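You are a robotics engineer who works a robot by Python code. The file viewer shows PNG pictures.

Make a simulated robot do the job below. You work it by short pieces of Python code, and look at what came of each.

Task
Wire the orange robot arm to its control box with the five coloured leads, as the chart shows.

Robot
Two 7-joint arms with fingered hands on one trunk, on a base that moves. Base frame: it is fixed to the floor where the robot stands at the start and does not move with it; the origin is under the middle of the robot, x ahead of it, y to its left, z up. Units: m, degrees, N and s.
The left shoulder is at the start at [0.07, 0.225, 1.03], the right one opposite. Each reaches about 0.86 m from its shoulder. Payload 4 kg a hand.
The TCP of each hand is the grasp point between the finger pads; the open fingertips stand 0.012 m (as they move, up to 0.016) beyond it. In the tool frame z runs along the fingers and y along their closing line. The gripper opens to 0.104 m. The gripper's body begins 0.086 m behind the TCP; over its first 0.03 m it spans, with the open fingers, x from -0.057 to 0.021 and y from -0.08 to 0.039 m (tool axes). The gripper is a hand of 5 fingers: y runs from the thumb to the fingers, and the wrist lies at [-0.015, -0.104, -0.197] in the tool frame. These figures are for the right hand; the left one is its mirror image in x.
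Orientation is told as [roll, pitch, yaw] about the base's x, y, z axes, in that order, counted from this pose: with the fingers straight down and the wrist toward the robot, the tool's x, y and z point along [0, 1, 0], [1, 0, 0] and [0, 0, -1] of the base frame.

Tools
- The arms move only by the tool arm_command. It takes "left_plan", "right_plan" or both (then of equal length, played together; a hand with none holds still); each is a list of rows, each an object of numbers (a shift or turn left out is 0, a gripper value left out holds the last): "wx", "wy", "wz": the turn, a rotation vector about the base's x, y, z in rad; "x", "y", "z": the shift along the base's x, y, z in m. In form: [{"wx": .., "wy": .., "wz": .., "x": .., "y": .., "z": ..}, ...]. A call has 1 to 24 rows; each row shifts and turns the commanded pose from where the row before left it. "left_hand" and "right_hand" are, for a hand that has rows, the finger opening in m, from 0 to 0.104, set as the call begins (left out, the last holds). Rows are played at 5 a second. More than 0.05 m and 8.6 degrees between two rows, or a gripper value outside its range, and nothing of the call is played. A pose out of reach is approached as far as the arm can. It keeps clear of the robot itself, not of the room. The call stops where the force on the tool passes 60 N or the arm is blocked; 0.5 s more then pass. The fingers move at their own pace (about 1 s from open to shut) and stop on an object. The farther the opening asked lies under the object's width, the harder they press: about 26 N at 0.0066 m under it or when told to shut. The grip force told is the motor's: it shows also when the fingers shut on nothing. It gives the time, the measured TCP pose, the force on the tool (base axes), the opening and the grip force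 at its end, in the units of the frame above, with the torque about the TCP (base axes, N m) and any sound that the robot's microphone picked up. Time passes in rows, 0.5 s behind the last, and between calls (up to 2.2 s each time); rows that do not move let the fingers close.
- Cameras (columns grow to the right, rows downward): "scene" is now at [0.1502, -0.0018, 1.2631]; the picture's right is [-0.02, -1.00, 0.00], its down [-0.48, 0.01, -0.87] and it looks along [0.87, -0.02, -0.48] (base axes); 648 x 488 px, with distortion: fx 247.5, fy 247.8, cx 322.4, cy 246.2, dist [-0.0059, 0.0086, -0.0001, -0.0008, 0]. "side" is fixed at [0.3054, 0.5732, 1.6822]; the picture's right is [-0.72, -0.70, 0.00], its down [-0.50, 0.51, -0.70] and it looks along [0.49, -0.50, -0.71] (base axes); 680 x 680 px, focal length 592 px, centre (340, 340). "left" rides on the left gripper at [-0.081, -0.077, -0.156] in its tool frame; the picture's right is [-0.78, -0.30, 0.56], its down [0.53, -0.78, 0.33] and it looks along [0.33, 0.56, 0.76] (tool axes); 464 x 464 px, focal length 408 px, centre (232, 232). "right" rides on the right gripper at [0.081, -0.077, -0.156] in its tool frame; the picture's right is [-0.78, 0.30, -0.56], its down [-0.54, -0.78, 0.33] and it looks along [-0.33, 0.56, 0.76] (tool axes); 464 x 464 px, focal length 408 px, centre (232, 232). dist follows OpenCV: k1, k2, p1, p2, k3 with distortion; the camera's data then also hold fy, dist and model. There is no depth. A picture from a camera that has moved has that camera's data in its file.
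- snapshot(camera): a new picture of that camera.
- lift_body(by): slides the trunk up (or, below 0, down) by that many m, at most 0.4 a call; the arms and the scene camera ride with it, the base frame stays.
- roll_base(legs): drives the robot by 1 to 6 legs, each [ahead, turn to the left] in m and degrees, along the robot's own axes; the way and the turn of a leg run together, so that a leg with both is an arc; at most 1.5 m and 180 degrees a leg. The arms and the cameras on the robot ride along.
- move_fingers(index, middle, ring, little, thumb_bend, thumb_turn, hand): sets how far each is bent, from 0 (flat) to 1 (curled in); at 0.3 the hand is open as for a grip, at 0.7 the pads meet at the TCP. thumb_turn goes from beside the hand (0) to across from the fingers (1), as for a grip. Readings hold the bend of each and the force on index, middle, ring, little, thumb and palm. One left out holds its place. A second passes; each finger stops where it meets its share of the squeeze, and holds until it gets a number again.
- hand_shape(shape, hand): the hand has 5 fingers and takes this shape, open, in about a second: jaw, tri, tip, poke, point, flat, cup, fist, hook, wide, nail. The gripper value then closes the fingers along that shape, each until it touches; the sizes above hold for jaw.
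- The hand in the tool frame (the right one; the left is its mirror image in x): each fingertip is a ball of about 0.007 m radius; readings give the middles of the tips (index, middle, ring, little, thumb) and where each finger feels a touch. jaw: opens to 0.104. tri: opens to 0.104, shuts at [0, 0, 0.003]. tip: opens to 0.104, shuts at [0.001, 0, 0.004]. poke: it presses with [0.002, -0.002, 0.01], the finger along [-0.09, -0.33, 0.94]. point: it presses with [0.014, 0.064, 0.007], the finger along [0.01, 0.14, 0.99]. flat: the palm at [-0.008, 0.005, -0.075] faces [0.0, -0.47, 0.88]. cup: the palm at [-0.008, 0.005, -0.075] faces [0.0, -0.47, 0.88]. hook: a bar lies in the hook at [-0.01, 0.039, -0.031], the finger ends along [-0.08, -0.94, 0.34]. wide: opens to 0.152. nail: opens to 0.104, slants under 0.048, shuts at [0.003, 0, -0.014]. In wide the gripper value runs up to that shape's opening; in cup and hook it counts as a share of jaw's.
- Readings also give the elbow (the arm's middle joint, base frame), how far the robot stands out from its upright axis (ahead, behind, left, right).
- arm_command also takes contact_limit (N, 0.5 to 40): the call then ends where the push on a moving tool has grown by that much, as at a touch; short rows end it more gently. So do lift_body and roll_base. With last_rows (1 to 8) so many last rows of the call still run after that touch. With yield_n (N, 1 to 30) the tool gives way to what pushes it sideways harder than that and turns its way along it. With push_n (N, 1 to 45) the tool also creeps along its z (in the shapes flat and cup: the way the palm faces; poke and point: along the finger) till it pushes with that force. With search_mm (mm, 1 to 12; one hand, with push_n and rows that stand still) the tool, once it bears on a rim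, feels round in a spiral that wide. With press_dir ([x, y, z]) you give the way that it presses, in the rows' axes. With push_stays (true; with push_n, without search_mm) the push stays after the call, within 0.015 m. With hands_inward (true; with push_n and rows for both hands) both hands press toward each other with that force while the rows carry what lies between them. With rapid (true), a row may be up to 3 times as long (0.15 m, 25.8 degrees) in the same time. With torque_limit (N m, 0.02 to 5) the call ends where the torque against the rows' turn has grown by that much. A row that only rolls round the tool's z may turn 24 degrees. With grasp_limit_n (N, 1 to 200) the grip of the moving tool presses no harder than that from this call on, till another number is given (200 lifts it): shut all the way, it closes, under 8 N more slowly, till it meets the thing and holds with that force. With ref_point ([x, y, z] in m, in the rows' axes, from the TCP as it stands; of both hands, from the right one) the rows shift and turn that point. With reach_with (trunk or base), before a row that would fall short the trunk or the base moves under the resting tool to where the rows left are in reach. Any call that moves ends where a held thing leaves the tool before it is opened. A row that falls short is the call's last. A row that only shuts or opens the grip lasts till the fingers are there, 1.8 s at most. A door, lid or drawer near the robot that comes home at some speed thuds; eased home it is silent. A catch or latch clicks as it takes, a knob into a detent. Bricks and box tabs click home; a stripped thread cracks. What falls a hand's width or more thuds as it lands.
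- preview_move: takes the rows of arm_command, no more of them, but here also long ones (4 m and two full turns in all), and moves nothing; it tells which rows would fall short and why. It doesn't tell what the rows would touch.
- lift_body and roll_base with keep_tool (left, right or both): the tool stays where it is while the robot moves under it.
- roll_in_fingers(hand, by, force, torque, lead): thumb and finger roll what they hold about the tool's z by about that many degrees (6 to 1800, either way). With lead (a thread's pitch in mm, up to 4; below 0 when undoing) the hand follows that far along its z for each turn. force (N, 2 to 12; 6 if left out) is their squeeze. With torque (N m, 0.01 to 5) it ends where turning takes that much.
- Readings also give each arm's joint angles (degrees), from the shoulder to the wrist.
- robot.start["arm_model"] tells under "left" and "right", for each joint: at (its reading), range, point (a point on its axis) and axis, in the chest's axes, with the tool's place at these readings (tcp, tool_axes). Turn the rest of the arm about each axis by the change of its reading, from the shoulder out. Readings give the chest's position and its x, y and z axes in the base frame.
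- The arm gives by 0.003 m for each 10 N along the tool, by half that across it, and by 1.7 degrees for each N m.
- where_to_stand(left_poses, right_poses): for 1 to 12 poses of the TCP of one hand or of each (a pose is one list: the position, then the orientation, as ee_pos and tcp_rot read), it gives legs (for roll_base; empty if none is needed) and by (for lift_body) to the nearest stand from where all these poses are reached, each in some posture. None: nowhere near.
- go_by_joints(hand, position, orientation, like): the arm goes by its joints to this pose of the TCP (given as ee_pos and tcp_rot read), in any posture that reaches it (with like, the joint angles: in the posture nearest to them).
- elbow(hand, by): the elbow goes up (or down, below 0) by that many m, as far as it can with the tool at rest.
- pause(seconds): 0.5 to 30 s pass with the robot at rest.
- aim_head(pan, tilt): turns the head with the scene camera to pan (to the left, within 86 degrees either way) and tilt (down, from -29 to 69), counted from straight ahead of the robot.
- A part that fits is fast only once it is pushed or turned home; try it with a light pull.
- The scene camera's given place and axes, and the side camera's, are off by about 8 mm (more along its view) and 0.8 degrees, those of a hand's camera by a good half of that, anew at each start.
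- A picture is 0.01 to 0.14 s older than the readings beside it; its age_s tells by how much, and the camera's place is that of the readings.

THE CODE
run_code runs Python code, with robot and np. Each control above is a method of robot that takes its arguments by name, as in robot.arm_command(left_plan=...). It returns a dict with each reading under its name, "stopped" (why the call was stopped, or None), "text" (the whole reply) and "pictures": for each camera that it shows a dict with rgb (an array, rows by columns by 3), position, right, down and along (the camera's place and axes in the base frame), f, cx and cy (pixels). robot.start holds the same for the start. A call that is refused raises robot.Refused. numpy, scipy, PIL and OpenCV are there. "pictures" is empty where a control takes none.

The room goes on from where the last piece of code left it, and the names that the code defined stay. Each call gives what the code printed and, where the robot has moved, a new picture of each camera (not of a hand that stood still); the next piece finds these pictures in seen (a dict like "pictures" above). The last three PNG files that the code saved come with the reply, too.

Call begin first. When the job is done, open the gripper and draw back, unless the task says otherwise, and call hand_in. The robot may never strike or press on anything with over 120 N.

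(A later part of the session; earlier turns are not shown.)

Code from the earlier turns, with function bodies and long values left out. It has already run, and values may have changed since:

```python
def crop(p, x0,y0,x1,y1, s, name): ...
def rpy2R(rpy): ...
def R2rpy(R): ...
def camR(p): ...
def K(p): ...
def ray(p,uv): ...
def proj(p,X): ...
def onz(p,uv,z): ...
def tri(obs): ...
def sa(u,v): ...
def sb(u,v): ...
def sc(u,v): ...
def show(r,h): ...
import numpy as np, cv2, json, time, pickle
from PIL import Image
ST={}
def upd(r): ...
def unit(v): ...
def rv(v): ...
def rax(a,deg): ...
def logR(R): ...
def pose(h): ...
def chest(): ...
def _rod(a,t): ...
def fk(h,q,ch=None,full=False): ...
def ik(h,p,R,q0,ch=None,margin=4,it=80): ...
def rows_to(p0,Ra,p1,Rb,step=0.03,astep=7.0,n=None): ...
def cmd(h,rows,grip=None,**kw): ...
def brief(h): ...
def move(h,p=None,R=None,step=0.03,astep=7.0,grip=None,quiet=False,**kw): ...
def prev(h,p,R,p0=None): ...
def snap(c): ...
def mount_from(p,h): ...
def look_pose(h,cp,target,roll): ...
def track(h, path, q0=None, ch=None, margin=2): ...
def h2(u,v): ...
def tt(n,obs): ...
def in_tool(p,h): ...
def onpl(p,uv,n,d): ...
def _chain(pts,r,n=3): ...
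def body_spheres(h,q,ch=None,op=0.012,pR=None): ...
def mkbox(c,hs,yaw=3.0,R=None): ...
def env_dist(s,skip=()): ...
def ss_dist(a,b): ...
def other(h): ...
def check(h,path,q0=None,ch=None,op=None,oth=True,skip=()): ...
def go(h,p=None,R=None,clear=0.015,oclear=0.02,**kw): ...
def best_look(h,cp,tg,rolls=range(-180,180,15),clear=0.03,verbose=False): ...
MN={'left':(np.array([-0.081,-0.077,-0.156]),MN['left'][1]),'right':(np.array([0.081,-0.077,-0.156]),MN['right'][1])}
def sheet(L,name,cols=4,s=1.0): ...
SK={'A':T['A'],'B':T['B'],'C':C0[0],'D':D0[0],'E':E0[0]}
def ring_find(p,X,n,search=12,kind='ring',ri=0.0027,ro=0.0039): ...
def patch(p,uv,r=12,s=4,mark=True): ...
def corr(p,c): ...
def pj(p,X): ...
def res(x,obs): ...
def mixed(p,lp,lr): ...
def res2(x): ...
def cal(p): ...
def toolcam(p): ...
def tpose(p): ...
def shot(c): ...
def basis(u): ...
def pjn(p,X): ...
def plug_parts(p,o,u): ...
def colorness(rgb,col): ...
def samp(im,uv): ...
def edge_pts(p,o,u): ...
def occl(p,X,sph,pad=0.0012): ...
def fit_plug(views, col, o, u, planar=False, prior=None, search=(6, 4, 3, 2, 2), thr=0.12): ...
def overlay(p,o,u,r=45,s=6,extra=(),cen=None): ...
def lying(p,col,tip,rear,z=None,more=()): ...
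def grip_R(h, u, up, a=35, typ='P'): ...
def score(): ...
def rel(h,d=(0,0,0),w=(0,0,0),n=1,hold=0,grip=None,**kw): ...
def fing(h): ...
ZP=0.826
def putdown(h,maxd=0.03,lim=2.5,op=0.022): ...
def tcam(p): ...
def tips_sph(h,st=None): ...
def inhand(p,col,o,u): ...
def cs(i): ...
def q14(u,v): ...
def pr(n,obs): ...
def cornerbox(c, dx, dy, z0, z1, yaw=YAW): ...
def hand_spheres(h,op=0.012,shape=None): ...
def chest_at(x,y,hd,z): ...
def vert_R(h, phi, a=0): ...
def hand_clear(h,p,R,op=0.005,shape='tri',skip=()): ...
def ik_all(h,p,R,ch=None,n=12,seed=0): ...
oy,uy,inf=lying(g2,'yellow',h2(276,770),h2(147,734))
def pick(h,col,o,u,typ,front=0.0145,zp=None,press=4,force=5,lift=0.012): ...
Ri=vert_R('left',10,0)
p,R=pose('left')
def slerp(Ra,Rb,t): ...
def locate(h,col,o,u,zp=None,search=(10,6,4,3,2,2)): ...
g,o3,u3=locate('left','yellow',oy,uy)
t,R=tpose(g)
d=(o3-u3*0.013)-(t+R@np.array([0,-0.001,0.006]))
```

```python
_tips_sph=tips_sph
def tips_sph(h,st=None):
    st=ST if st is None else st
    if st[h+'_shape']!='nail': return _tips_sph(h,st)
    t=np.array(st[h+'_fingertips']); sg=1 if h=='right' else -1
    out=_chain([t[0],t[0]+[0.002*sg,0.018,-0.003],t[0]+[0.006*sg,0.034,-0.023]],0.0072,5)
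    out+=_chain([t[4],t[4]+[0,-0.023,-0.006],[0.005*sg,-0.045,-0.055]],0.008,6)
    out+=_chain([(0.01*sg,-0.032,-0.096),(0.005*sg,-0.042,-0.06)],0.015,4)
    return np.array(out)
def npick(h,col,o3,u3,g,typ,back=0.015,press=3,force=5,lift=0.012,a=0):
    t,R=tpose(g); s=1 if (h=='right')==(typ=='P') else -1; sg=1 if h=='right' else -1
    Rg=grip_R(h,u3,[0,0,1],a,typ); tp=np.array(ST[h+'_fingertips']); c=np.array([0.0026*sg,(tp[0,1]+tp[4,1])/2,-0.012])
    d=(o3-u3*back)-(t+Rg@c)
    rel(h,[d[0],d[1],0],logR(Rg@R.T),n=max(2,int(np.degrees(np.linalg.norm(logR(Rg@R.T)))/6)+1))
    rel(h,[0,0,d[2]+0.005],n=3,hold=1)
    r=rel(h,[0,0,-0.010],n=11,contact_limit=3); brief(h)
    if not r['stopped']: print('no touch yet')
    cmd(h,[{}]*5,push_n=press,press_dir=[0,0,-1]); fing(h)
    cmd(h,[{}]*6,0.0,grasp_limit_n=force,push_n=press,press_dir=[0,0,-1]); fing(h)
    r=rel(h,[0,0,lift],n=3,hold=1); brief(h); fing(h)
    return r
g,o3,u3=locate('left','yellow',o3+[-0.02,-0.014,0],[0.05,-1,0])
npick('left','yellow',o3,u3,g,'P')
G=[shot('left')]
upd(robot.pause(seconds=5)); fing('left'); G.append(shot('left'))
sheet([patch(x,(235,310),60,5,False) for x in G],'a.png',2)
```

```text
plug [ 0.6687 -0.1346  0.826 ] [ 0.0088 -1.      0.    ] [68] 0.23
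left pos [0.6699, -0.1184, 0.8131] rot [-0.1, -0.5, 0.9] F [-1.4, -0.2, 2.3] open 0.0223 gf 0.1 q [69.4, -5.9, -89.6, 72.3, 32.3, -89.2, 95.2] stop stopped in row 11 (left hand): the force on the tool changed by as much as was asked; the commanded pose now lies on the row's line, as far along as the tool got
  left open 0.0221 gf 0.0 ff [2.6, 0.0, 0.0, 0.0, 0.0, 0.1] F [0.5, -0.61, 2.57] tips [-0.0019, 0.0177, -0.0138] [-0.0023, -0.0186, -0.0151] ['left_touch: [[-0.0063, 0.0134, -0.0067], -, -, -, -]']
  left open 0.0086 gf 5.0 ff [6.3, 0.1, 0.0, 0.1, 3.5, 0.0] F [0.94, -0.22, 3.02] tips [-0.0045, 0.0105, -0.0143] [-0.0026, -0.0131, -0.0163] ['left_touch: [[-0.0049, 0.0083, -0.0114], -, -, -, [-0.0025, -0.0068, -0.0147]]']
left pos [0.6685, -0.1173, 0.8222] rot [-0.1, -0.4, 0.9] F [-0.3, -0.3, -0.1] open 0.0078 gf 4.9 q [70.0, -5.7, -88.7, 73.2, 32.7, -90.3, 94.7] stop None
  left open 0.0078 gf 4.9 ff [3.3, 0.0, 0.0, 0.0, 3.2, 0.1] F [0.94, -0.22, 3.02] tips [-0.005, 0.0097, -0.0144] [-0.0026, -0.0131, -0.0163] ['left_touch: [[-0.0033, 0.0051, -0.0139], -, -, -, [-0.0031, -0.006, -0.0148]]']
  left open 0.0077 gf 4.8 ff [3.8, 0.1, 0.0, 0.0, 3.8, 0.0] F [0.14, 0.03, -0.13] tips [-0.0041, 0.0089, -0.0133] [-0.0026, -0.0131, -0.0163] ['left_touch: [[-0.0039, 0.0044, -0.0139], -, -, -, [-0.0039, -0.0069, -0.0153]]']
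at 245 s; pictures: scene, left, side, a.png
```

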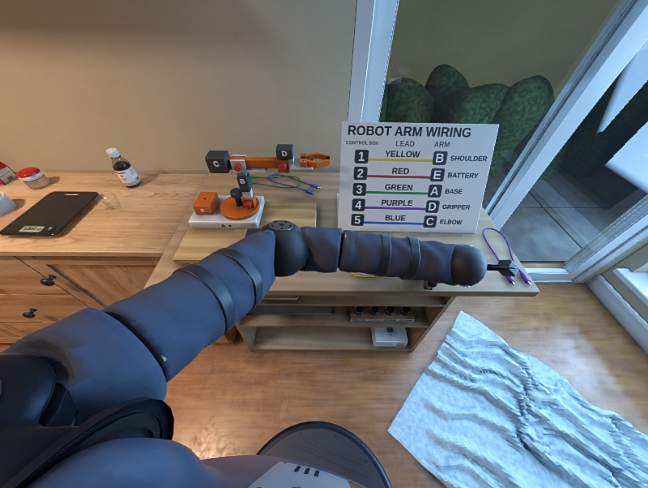

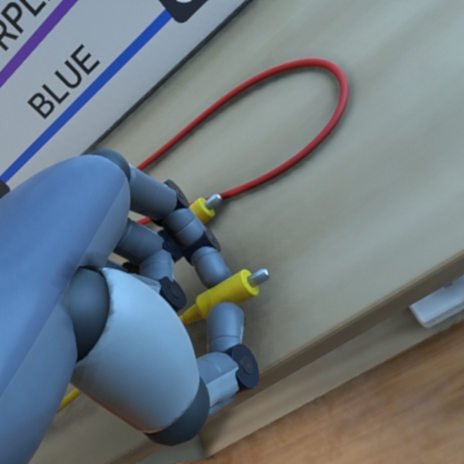

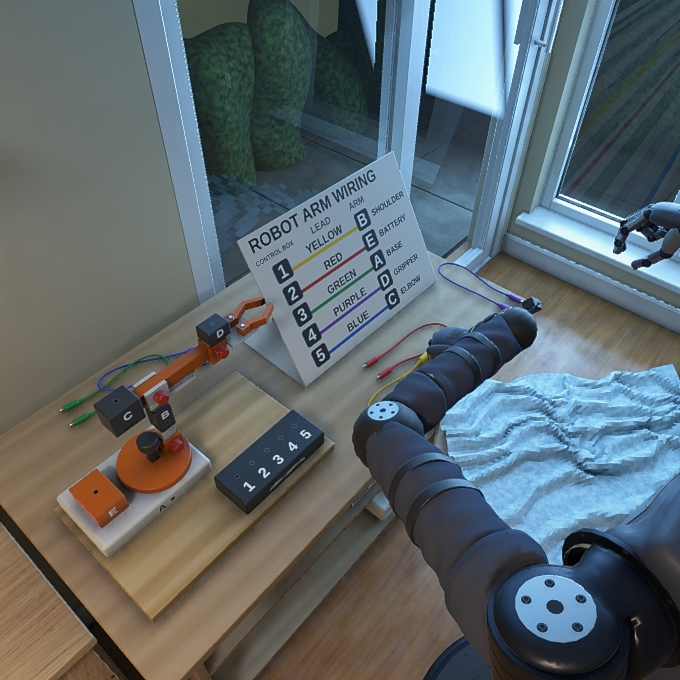

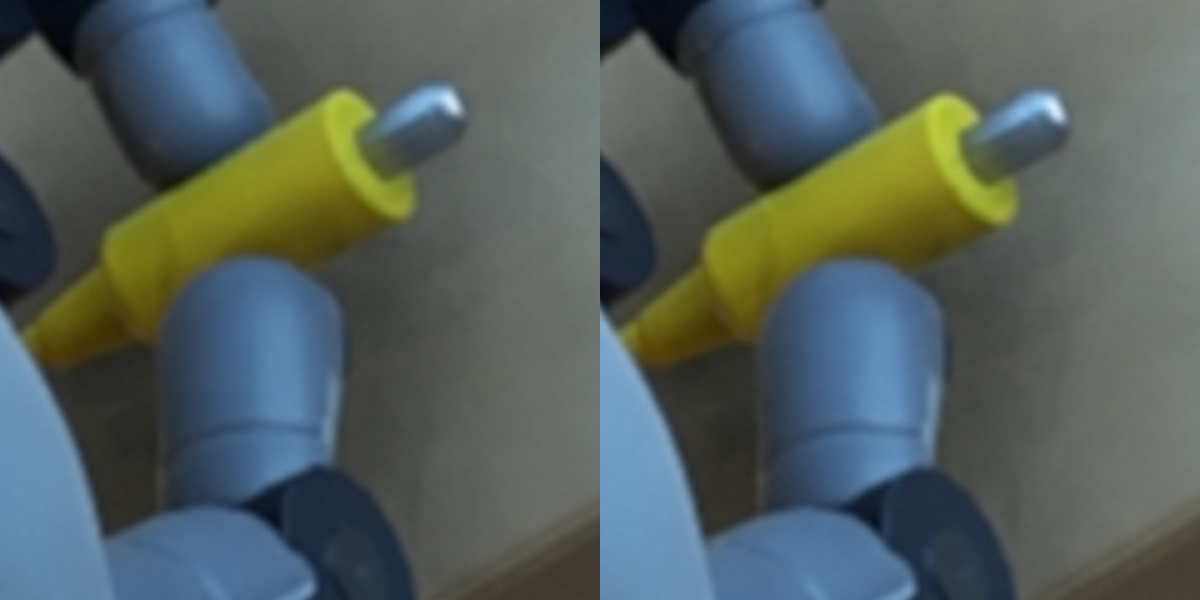

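```python
def inhand(p,col,o,u,search=(8,6,4,3,2,2)):
    h=p['cam']; q=toolcam(p); tp=np.array(p['st'][h+'_fingertips']); m=(tp[0]+tp[4])/2; ax=unit(tp[0]-tp[4])
    def prior(oo,uu):
        c=oo+uu*((m-oo)@uu); return np.array([(c[1]-m[1]-0.0003)/0.0007,uu@ax/0.08])
    oo,uu,inf=fit_plug([(q,tips_sph(h,p['st']),1)],col,o,u,prior=prior,search=search)
    return oo,uu,inf,q
oo,uu=np.array([-0.0175,-0.002,-0.016]),unit([-1,0,-0.2])
for f in (9,14,14):
    r=cmd('left',[{}]*10,0.0,grasp_limit_n=f); print(f,r['stopped']); fing('left'); G.append(shot('left'))
    if r['stopped']: break
ims=[]
for x in G:
    oo,uu,inf,q=inhand(x,'yellow',oo,uu); print(x['st']['time'],oo,uu,inf['n'],inf['rms']); ims.append(overlay(q,oo,uu,50,3))
sheet(ims,'a.png',5)
```

```text
9 None
  left open 0.0069 gf 8.8 ff [7.2, 0.0, 0.0, 0.1, 7.1, 0.0] F [0.01, 0.0, -0.33] tips [-0.0041, 0.0089, -0.0133] [-0.003, -0.0114, -0.0158] ['left_touch: [[-0.0037, 0.0036, -0.0146], -, -, -, [-0.0032, -0.0069, -0.0167]]']
14 None
  left open 0.0055 gf 14.0 ff [11.3, 0.1, 0.0, 0.1, 11.4, 0.1] F [-0.11, 0.03, -0.16] tips [-0.0041, 0.0089, -0.0133] [-0.0023, -0.0119, -0.015] ['left_touch: [[-0.0027, 0.0036, -0.0144], -, -, -, [-0.003, -0.007, -0.0144]]']
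14 None
  left open 0.0055 gf 14.1 ff [11.4, 0.0, 0.0, 0.0, 11.3, 0.0] F [0.02, -0.27, -0.04] tips [-0.0041, 0.0089, -0.0133] [-0.0023, -0.0119, -0.015] ['left_touch: [[-0.0027, 0.0039, -0.0142], -, -, -, [-0.0031, -0.0076, -0.0146]]']
239.8 [-0.0187 -0.0014 -0.0136] [-0.9983 -0.0008  0.0579] [82] 0.23
244.8 [-0.0189 -0.002  -0.0137] [-0.9977 -0.0143  0.067 ] [83] 0.23
246.9 [-0.0188 -0.0017 -0.013 ] [-0.9975 -0.0297  0.064 ] [81] 0.26
249.0 [-0.0182 -0.0013 -0.012 ] [-0.9948  0.0056  0.1017] [80] 0.25
251.1 [-0.0184 -0.0014 -0.0123] [-0.9957 -0.0012  0.0921] [81] 0.25
at 251 s; pictures: scene, side, a.png
```

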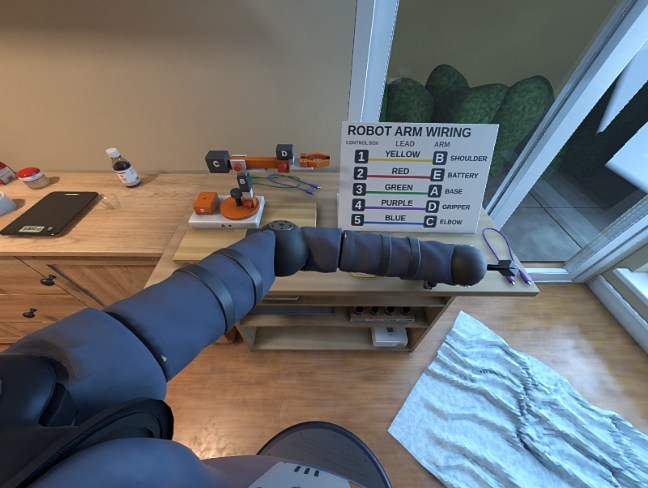

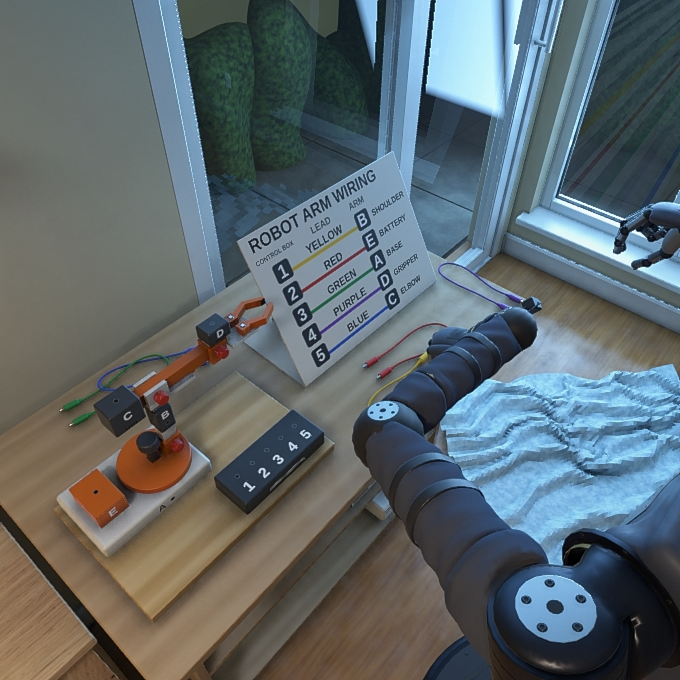

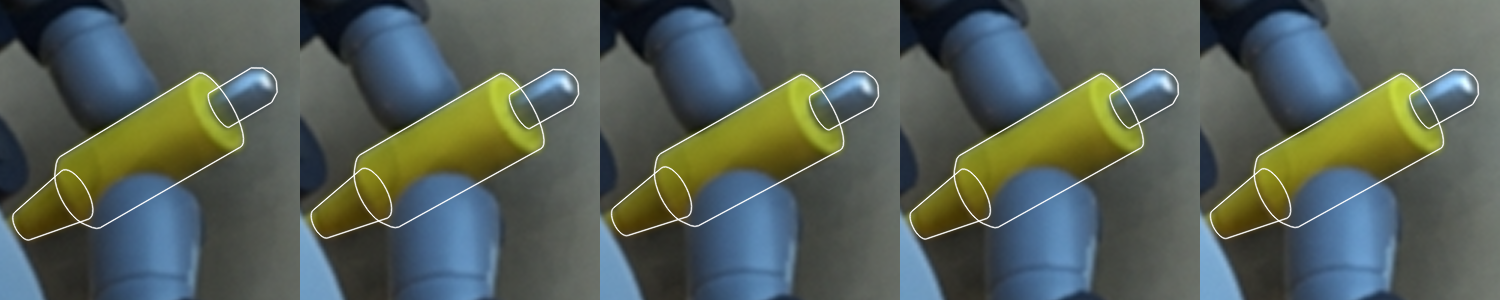

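```python
_hs=hand_spheres
def hand_spheres(h,op=0.012,shape=None):
    shape=shape or ST[h+'_shape']
    if shape!='nail': return _hs(h,op,shape)
    s=_hs('right',op,'tip'); d=(max(op,0.006)-0.010)/2
    s[:13]=_chain([(0.015,0.025,-0.076),(0.010,0.046+0.5*d,-0.037),(0.006,0.030+0.9*d,-0.016),(0.003,0.0115+d,-0.0135)],0.0075,4)
    s[13:22]=_chain([(0.005,-0.042-0.3*d,-0.056),(0.003,-0.036-0.9*d,-0.022),(0.003,-0.0125-d,-0.015)],0.008,4)
    if h=='left': s[:,0]*=-1
    return s
cmd('left',[{}]*4,0.0,grasp_limit_n=11)
Ri=vert_R('left',20,5)
p,R=pose('left')
go('left',p+[0.01,0.01,0.08],R,clear=0.003,quiet=True,step=0.015); fing('left')
go('left',[0.70,0.02,0.97],slerp(R,Ri,0.5),step=0.015,astep=5); fing('left')
m1=snap('side'); G=[shot('left')]
go('left',[0.74,0.14,0.97],Ri,step=0.015,astep=5); fing('left'); G.append(shot('left'))
ims=[]
for x in G:
    oo,uu,inf,q=inhand(x,'yellow',oo,uu); print(x['st']['time'],oo,uu,inf['n'],inf['rms']); ims.append(overlay(q,oo,uu,50,4))
sheet(ims,'b.png',2)
crop(snap('side'),250,250,520,520,3,'a.png')
```

```text
left open 0.0058 gf 11.1 ff [9.9, 0.0, 0.0, 0.0, 9.6, 0.0] F [0.0, -0.13, -0.09] tips [-0.0048, 0.008, -0.0141] [-0.0028, -0.0123, -0.0154] ['left_touch: [[-0.0036, 0.0042, -0.0144], -, -, -, [-0.0032, -0.0067, -0.0148]]']
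left pos [0.7019, 0.0207, 0.9712] rot [42.6, -14.3, -34.9] F [1.2, -0.3, -0.1] open 0.006 gf 11.1 q [95.7, 9.6, -105.6, 107.0, 31.8, -102.4, 67.6] stop None
   err mm 2.4 deg 0.3
  left open 0.006 gf 11.1 ff [9.8, 0.0, 0.0, 0.0, 9.6, 0.0] F [0.0, -0.13, -0.09] tips [-0.0048, 0.008, -0.0141] [-0.0028, -0.0123, -0.0154] ['left_touch: [[-0.0051, 0.0038, -0.0143], -, -, -, [-0.004, -0.0075, -0.0148]]']
left pos [0.7395, 0.1388, 0.9687] rot [84.9, 0.1, -69.7] F [-0.2, -0.4, -0.7] open 0.0057 gf 11.3 q [100.1, 28.7, -134.2, 125.3, -10.4, -92.3, 40.3] stop None
   err mm 1.8 deg 0.3
  left open 0.0057 gf 11.3 ff [9.8, 0.0, 0.0, 0.0, 9.8, 0.0] F [0.0, -0.13, -0.09] tips [-0.0041, 0.0085, -0.0138] [-0.0038, -0.012, -0.0152] ['left_touch: [[-0.0039, 0.0039, -0.0141], -, -, -, [-0.0038, -0.0074, -0.0149]]']
256.5 [-0.0193 -0.0035 -0.016 ] [-0.9856 -0.1146 -0.1243] [64] 0.53
259.3 [-0.0114  0.0085  0.0041] [-0.6198  0.4184  0.664 ] [49] 0.68
at 259 s; pictures: scene, left, side, b.png, a.png
```

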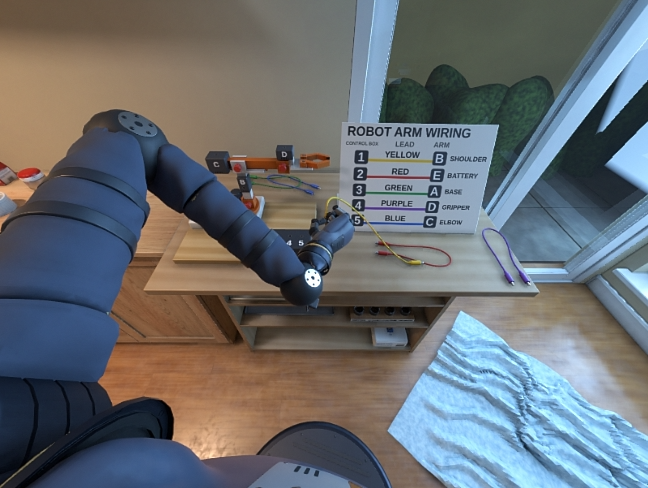

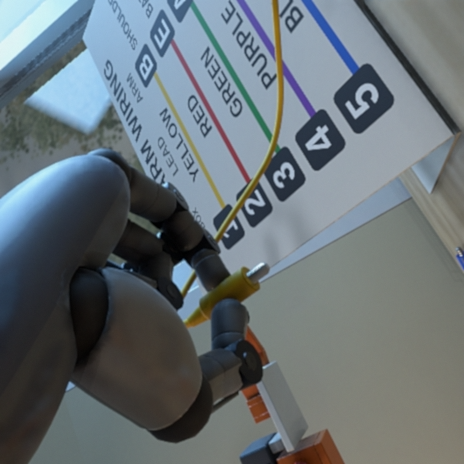

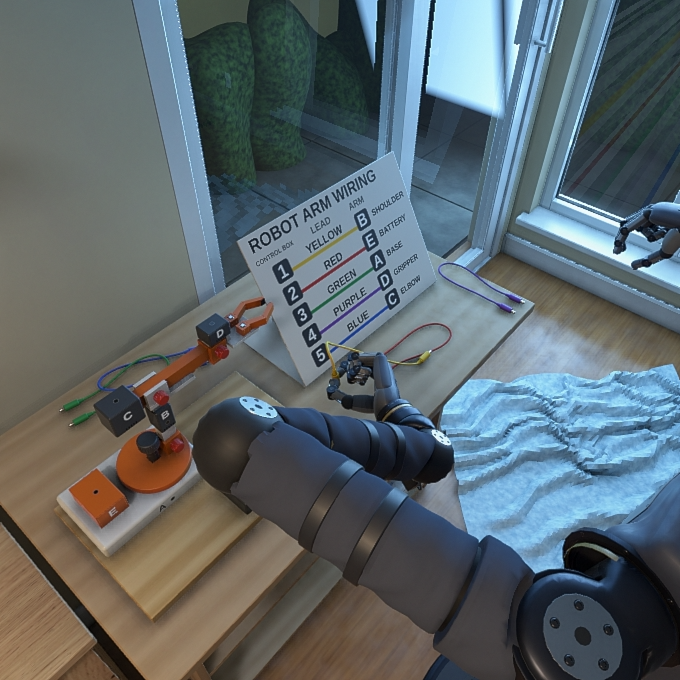

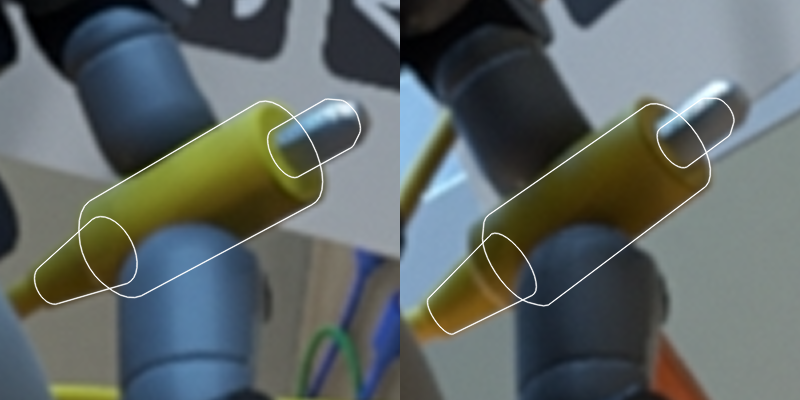

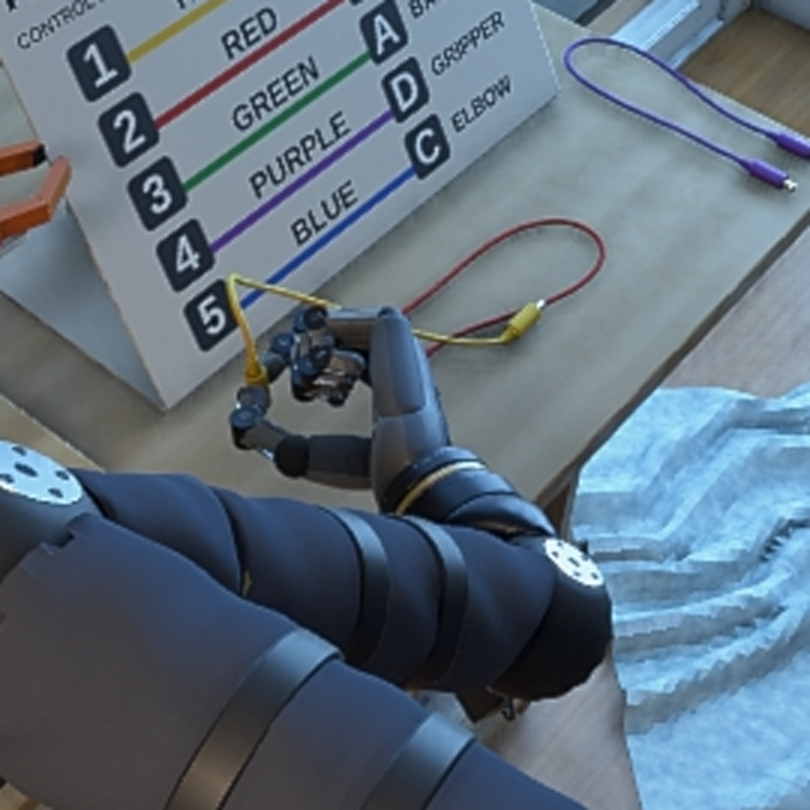

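```python
oo,uu=np.array([-0.0185,-0.0015,-0.0125]),unit([-1,0,0.08])
pi=SK['1']-Ri@oo
print(check('left',[(pi+[0,0,0.09],Ri),(pi+[0,0,0.002],Ri)]))
go('left',pi+[0,0,0.09],Ri,step=0.02); fing('left')
go('left',pi+[0,0,0.04],Ri,step=0.02); fing('left')
def find_views(h,tg,azs,els,dists,offs=((0,0),),rolls=range(-180,180,30),clear=0.02,oclear=0.025,tgts=None,maxq=150):
    # end poses only; the target must lie clear of this hand's own fingers
    out=[];q0=np.array(ST[h+'_joint angles']); ob=np.vstack(body_spheres(other(h),ST[other(h)+'_joint angles'],op=ST[other(h)+'_opening'])); hs=hand_spheres(h,ST[h+'_opening'])
    tg=np.asarray(tg,float); X=np.atleast_2d(tg if tgts is None else tgts)
    for az in azs:
      for el in els:
        for ds in dists:
          cp=tg+ds*np.array([np.cos(np.radians(az))*np.cos(np.radians(el)),np.sin(np.radians(az))*np.cos(np.radians(el)),np.sin(np.radians(el))])
          if occl(dict(position=cp),X,ob,0.001).any(): continue
          for roll in rolls:
            p,R=look_pose(h,cp,tg,roll)
            for ox,oy in offs:
              Rc=R@MN[h][1]; Rn=Rc@rv(np.radians([oy,-ox,0.]))@MN[h][1].T; pn=cp-Rn@MN[h][0]
              s=hs.copy(); s[:,:3]=s[:,:3]@Rn.T+pn
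              if env_dist(s)[0]<clear or ss_dist(s,ob)<oclear or occl(dict(position=cp),X,s[:-1],0.004).any(): continue
              q,e=ik(h,pn,Rn,q0,margin=8,it=40)
              if e>0.001 or np.abs(q-q0).max()>maxq: continue
              _,arm=body_spheres(h,q)
              if env_dist(arm)[0]<clear or ss_dist(arm,ob)<oclear: continue
              out.append(dict(az=az,el=el,d=ds,roll=roll,off=(ox,oy),p=pn,R=Rn,q=q,dq=np.abs(q-q0).max()))
    return out
t0=time.time()
vs=find_views('right',SK['1']+[0,0,0.008],[-50,-65,-80,-100,-120],[15,25],[0.22,0.27],offs=((0,-15),(-15,-10)),tgts=[SK['1'],SK['1']+[0,0,0.03]])
print(time.time()-t0,len(vs))
for v in sorted(vs,key=lambda v:(v['az'],v['el'],v['d'],v['dq']))[:60]: print(v['az'],v['el'],v['d'],v['roll'],v['off'],v['p'].round(3),v['q'].round(0))
```

```text
{'ik': np.float64(0.0002), 'env': 0.0039, 'what': 'box:1', 'other': 0.326, 'q': array([  94.,   65., -145.,  120.,  -46.,  -69.,   49.])}
left pos [0.7625, 0.3347, 0.9819] rot [84.8, 0.1, -70.1] F [0.8, -0.2, -0.4] open 0.0058 gf 10.9 q [93.0, 79.8, -123.4, 131.3, -32.9, -53.8, 28.4] stop None
   err mm 0.6 deg 0.2
  left open 0.0058 gf 10.9 ff [9.8, 0.0, 0.1, 0.1, 9.7, 0.1] F [0.0, -0.13, -0.09] tips [-0.0041, 0.0085, -0.0138] [-0.0038, -0.012, -0.0152] ['left_touch: [[-0.0047, 0.0048, -0.0137], -, -, -, [-0.0037, -0.0074, -0.0157]]']
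left pos [0.7621, 0.3347, 0.9308] rot [85.4, -0.1, -70.1] F [0.6, -1.3, 0.1] open 0.0057 gf 11.0 q [84.6, 75.0, -124.7, 126.0, -43.0, -58.8, 36.5] stop None
   err mm 0.7 deg 0.4
  left open 0.0057 gf 11.0 ff [10.2, 0.0, 0.0, 0.0, 10.0, 0.0] F [0.0, -0.13, -0.09] tips [-0.0041, 0.0085, -0.0138] [-0.0024, -0.0122, -0.0155] ['left_touch: [[-0.003, 0.0035, -0.0141], -, -, -, [-0.0034, -0.0076, -0.0154]]']
0.6107745170593262 5
-120 15 0.27 -90 (-15, -10) [0.766 0.228 0.952] [  88.    4. -107.   78.   33.    2.    3.]
-100 15 0.27 -120 (0, -15) [0.805 0.237 0.946] [ 103.  -12. -134.   60.   41.   23.  -12.]
-100 15 0.27 -90 (-15, -10) [0.8   0.24  0.952] [  96.  -15. -139.   41.   46.   50.   14.]
-100 15 0.27 -90 (0, -15) [0.814 0.224 0.906] [  76.  -12.  -81.   37.  124.  -48. -120.]
-80 15 0.27 -150 (0, -15) [0.803 0.265 0.976] [ 73. -10. -76.  43. -49.  50. -12.]
at 263 s; pictures: scene, left, side
```

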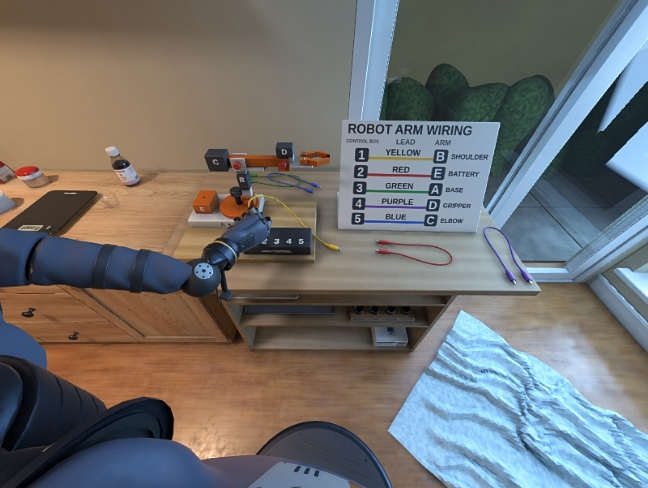

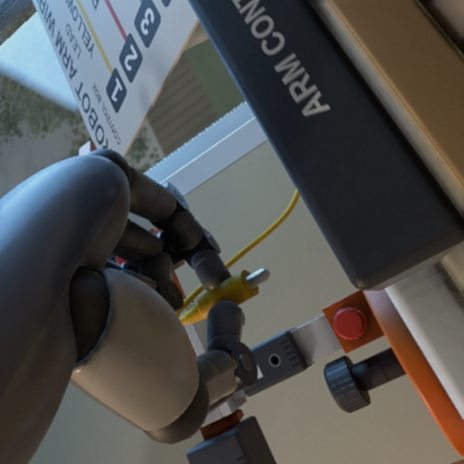

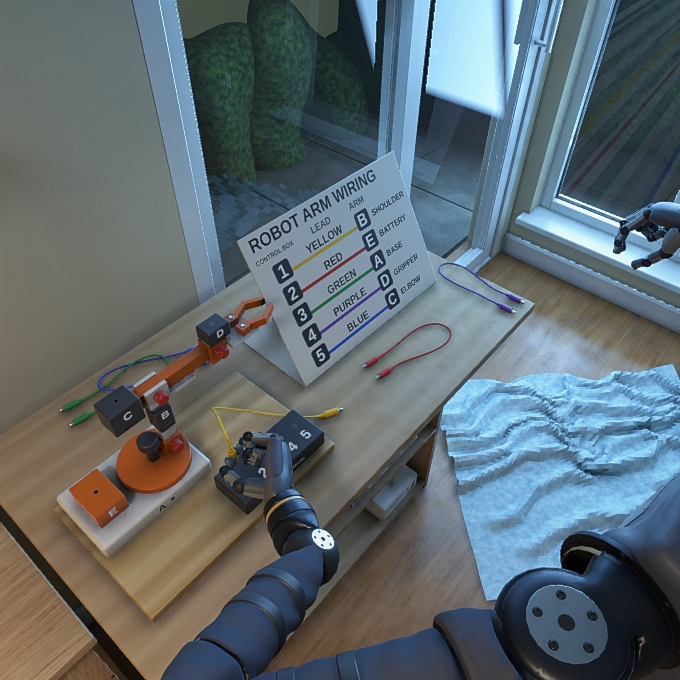

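```python
go('left',pi+[0,0,0.06],Ri,step=0.02,quiet=True)
r=upd(robot.roll_base(legs=[[0,22]],keep_tool='left')); print(ST['robot x, y, heading'],ST['stopped']); brief('left'); fing('left'); brief('right')
upd(robot.aim_head(pan=5,tilt=45))
print(check('left',[(pi+[0,0,0.002],Ri)]))
go('left',pi+[0,0,0.025],Ri,step=0.02)
upd(robot.hand_shape(shape='nail',hand='right')); cmd('right',[{}]*5,0.015)
vs=find_views('right',SK['1']+[0,0,0.012],[-45,-60,-75,-90,-105],[15,25,35],[0.2,0.24,0.28],offs=((0,-18),(-18,-12),(-20,5)),tgts=[SK['1'],SK['1']+[0,0,0.02]])
print(len(vs))
for v in sorted(vs,key=lambda v:(v['az'],v['el'],v['d'],v['dq']))[:70]: print(v['az'],v['el'],v['d'],v['roll'],v['off'],v['p'].round(3),v['q'].round(0))
```

```text
[0.1529, 0.132, 8.2] None
left pos [0.762, 0.3327, 0.9518] rot [85.0, -0.1, -70.2] F [0.1, 0.2, -0.2] open 0.0057 gf 11.2 q [85.2, 44.1, -115.1, 112.9, -31.5, -50.1, 31.8] stop None
  left open 0.0057 gf 11.2 ff [10.3, 0.1, 0.0, 0.0, 9.9, 0.1] F [0.0, -0.13, -0.09] tips [-0.0041, 0.0085, -0.0138] [-0.0024, -0.0122, -0.0155] ['left_touch: [[-0.0035, 0.0039, -0.0143], -, -, -, [-0.0025, -0.0074, -0.0149]]']
right pos [0.6713, -0.2056, 1.0489] rot [10.0, -20.0, 15.4] F [0.4, 0.4, 0.8] open 0.0233 gf 0.1 q [66.4, 105.5, -61.8, 121.3, 96.8, -33.6, 12.5] stop None
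{'ik': np.float64(0.0001), 'env': 0.0039, 'what': 'box:1', 'other': 0.326, 'q': array([  77.,   41., -115.,  106.,  -41.,  -51.,   37.])}
left pos [0.7615, 0.336, 0.9154] rot [85.0, -0.1, -70.2] F [0.8, -1.0, -0.1] open 0.0059 gf 11.0 q [79.8, 43.1, -114.6, 109.2, -37.6, -50.3, 34.8] stop None
   err mm 1.8 deg 0.2
5
-75 15 0.28 150 (0, -18) [0.728 0.236 0.992] [ 47.  28. -51.  80. 134. -50. 104.]
-75 15 0.28 -150 (-18, -12) [0.759 0.247 1.003] [ 84.  29. -97.  68. -11.  58. -29.]
-75 15 0.28 -150 (-20, 5) [0.726 0.238 0.959] [ 85.  26. -98.  67. -25.  67. -24.]
-75 15 0.28 -180 (-18, -12) [0.718 0.231 0.986] [ 50.  25. -44.  77. 117. -72. 145.]
-75 15 0.28 -180 (0, -18) [0.771 0.251 1.004] [ 50.  25. -47.  81. 116. -49. 149.]
at 274 s; pictures: scene, right, left, side
```

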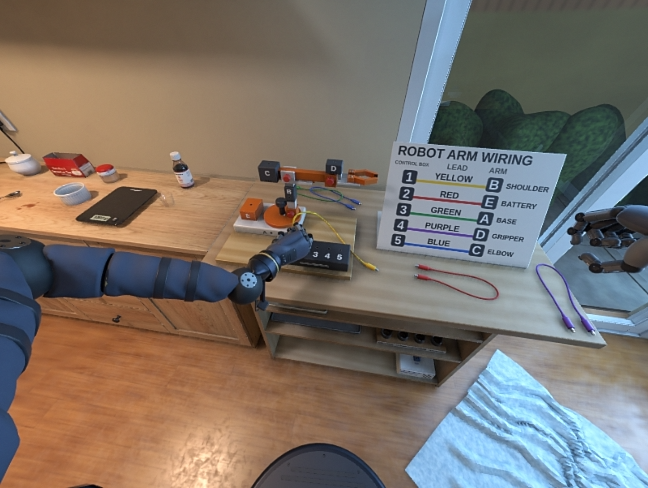

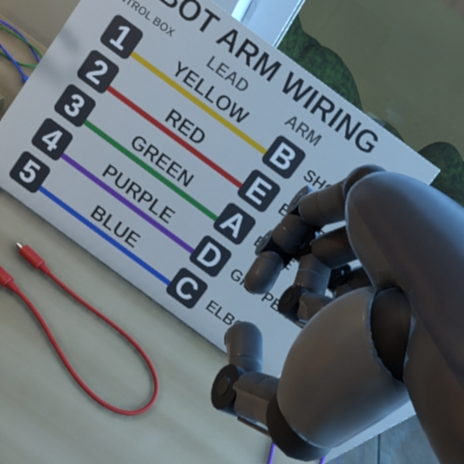

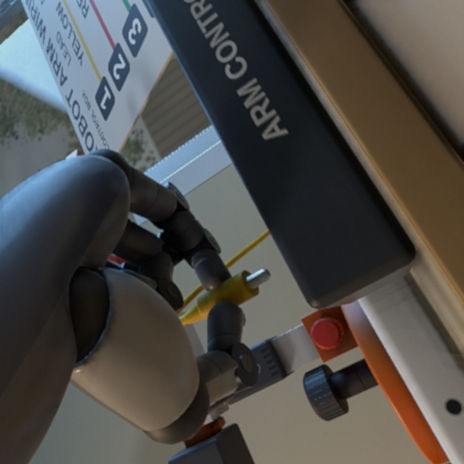

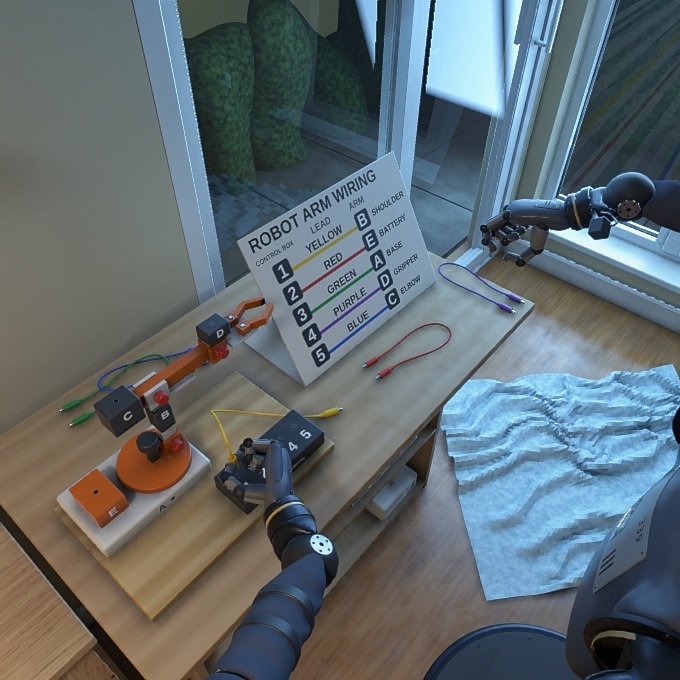

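```python
vs=find_views('right',SK['1']+[0,0,0.012],[-65,-75,-85,-100],[13,18],[0.28,0.31],offs=((0,-18),(-18,-12),(-10,-10)),rolls=range(-180,180,15),tgts=[SK['1'],SK['1']+[0,0,0.02]])
for v in sorted(vs,key=lambda v:(v['az'],v['el'],v['d'],v['dq'])):
    if v['dq']<100: print(v['az'],v['el'],v['d'],v['roll'],v['off'],v['p'].round(3),R2rpy(v['R']).round(0),v['q'].round(0))
print(len(vs))
```

```text
-85 13 0.28 135 (0, -18) [0.693 0.232 0.975] [167.  50.  78.] [ 40.  32. -55.  89. 141. -37.  81.]
-85 13 0.28 -135 (-10, -10) [0.781 0.249 0.977] [-81.  19. 148.] [  98.   27. -121.   78.   16.   36.  -27.]
-85 13 0.28 -120 (-18, -12) [0.792 0.245 0.994] [-79.   3. 149.] [  95.   26. -118.   70.   20.   48.  -16.]
-85 13 0.28 -120 (-10, -10) [0.799 0.249 0.968] [-72.   8. 147.] [ 105.   17. -139.   69.   39.   47.  -24.]
-85 13 0.28 -165 (-18, -12) [0.722 0.239 0.994] [-106.   39.  149.] [  87.   37. -106.   89.    2.   36.  -54.]
-85 13 0.28 -135 (-18, -12) [0.768 0.245 1.   ] [-87.  15. 151.] [  86.   32. -101.   77.   -2.   42.  -18.]
-85 13 0.31 135 (0, -18) [0.695 0.203 0.982] [167.  50.  78.] [ 41.  37. -55.  90. 146. -39.  80.]
-85 13 0.31 -135 (-10, -10) [0.784 0.22  0.984] [-81.  19. 148.] [ 100.   31. -123.   79.   16.   39.  -28.]
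-85 13 0.31 -165 (-18, -12) [0.724 0.21  1.001] [-106.   39.  149.] [  95.   39. -118.   90.   15.   40.  -64.]
-85 13 0.31 -120 (-18, -12) [0.794 0.216 1.   ] [-79.   3. 149.] [  96.   30. -118.   71.   18.   50.  -15.]
-85 13 0.31 150 (0, -18) [0.714 0.208 0.996] [-170.   53.   92.] [ 42.  37. -54.  94. 138. -33. 103.]
-85 13 0.31 150 (-18, -12) [0.675 0.195 0.953] [-168.   67.  107.] [ 44.  39. -54.  93. 125. -51. 112.]
-75 13 0.28 150 (0, -18) [0.728 0.232 0.989] [-170.   53.  102.] [ 46.  28. -51.  79. 137. -51. 101.]
-75 13 0.28 -165 (-18, -12) [0.738 0.236 0.994] [-106.   39.  159.] [  91.   30. -114.   73.    8.   56.  -59.]
-75 13 0.28 -165 (-10, -10) [0.758 0.247 0.98 ] [-102.   42.  154.] [  87.   30. -107.   75.   -2.   45.  -52.]
-75 13 0.31 135 (0, -18) [0.718 0.196 0.982] [167.  50.  88.] [ 46.  31. -53.  74. 146. -59.  79.]
-75 13 0.31 150 (0, -18) [0.736 0.204 0.996] [-170.   53.  102.] [ 47.  31. -51.  79. 140. -53. 100.]
-75 13 0.31 -165 (-18, -12) [0.746 0.208 1.001] [-106.   39.  159.] [  88.   34. -107.   73.    0.   59.  -54.]
-75 13 0.31 -165 (-10, -10) [0.766 0.219 0.987] [-102.   42.  154.] [  88.   33. -107.   75.   -3.   49.  -51.]
-75 18 0.28 135 (0, -18) [0.709 0.232 0.983] [164.  55.  86.] [ 47.  28. -53.  78. 136. -54.  87.]
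-75 18 0.28 -135 (-10, -10) [0.793 0.264 0.984] [-77.  22. 160.] [ 103.   16. -132.   62.   21.   54.  -27.]
-75 18 0.28 150 (0, -18) [0.726 0.241 0.997] [-171.   58.  102.] [ 48.  28. -51.  81. 129. -50. 109.]
-75 18 0.31 135 (0, -18) [0.716 0.204 0.993] [164.  55.  86.] [ 48.  32. -53.  78. 138. -57.  86.]
-75 18 0.31 120 (0, -18) [0.703 0.195 0.975] [143.  49.  74.] [ 49.  30. -55.  72. 143. -63.  66.]
-75 18 0.31 150 (0, -18) [0.733 0.214 1.006] [-171.   58.  102.] [ 49.  32. -51.  82. 132. -52. 108.]
-75 18 0.31 150 (-18, -12) [0.699 0.19  0.964] [-164.   71.  121.] [ 51.  33. -51.  79. 122. -70. 111.]
-75 18 0.31 150 (-10, -10) [0.719 0.206 0.968] [-171.   70.  106.] [ 50.  32. -51.  81. 121. -60. 112.]
85
at 274 s; pictures: none, as the robot has not moved
```

```python
def jpath(h,q1,p1=None,R1=None,lift=0.0):
    q0=np.array(ST[h+'_joint angles']); n=int(max(2,np.abs(q1-q0).max()/12)); path=[]
    pa,Ra=pose(h); pf,Rf=fk(h,q0)
    for t in np.linspace(0,1,n+1)[1:]:
        p,R=fk(h,q0+(q1-q0)*t); path.append((p+(pa-pf)*(1-t)+[0,0,lift*np.sin(np.pi*t)],R))
    if p1 is not None: path[-1]=(np.asarray(p1,float),R1)
    return path
def follow(h,path,clear=0.015,oclear=0.02,step=0.03,astep=7,**kw):
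    c=check(h,path)
    if c['ik']>0.004 or c['env']<clear or c['other']<oclear: raise RuntimeError('path check failed %s %s'%(h,c))
    pa,Ra=pose(h); rows=[]
    for p,R in path: rows+=rows_to(pa,Ra,p,R,step,astep); pa,Ra=np.asarray(p,float),R
    for i in range(0,len(rows),24):
        r=cmd(h,rows[i:i+24],**kw)
        if r['stopped']: brief(h); raise RuntimeError('stopped')
    p1,Rb=pose(h); ep=np.linalg.norm(p1-pa); ea=np.degrees(np.linalg.norm(logR(Rb@Ra.T))); brief(h)
    if ep>0.008 or ea>3: raise RuntimeError('fell short %.3f %.1f'%(ep,ea))
def goview(h,v,**kw):
    for lift in (0,0.04,0.08,0.12):
        path=jpath(h,v['q'],v['p'],v['R'],lift); c=check(h,path)
        if c['ik']<0.004 and c['env']>0.015 and c['other']>0.02: return follow(h,path,**kw)
    raise RuntimeError('no path %s'%c)
v=[v for v in vs if (v['az'],v['el'],v['d'],v['roll'],v['off'])==(-75,18,0.31,150,(0,-18))][0]
goview('right',v)
upd(robot.pause(seconds=0.5)); gr=shot('right'); gl=shot('left')
tl,Rl=tpose(gl); ow=tl+Rl@oo; uw=Rl@uu
sheet([overlay(gr,ow,uw,45,7,extra=[SK['1'],SK['2']],cen=SK['1']+[0,0,0.02]),overlay(gl,ow,uw,45,7)],'a.png',2)
```

```text
right pos [0.733, 0.2123, 1.0057] rot [-170.7, 57.8, 102.0] F [0.1, 0.5, -0.3] open 0.0147 gf 0.1 q [54.8, 35.5, -61.9, 82.3, 143.1, -47.6, 101.7] stop None
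at 281 s; pictures: scene, right, side, a.png
```

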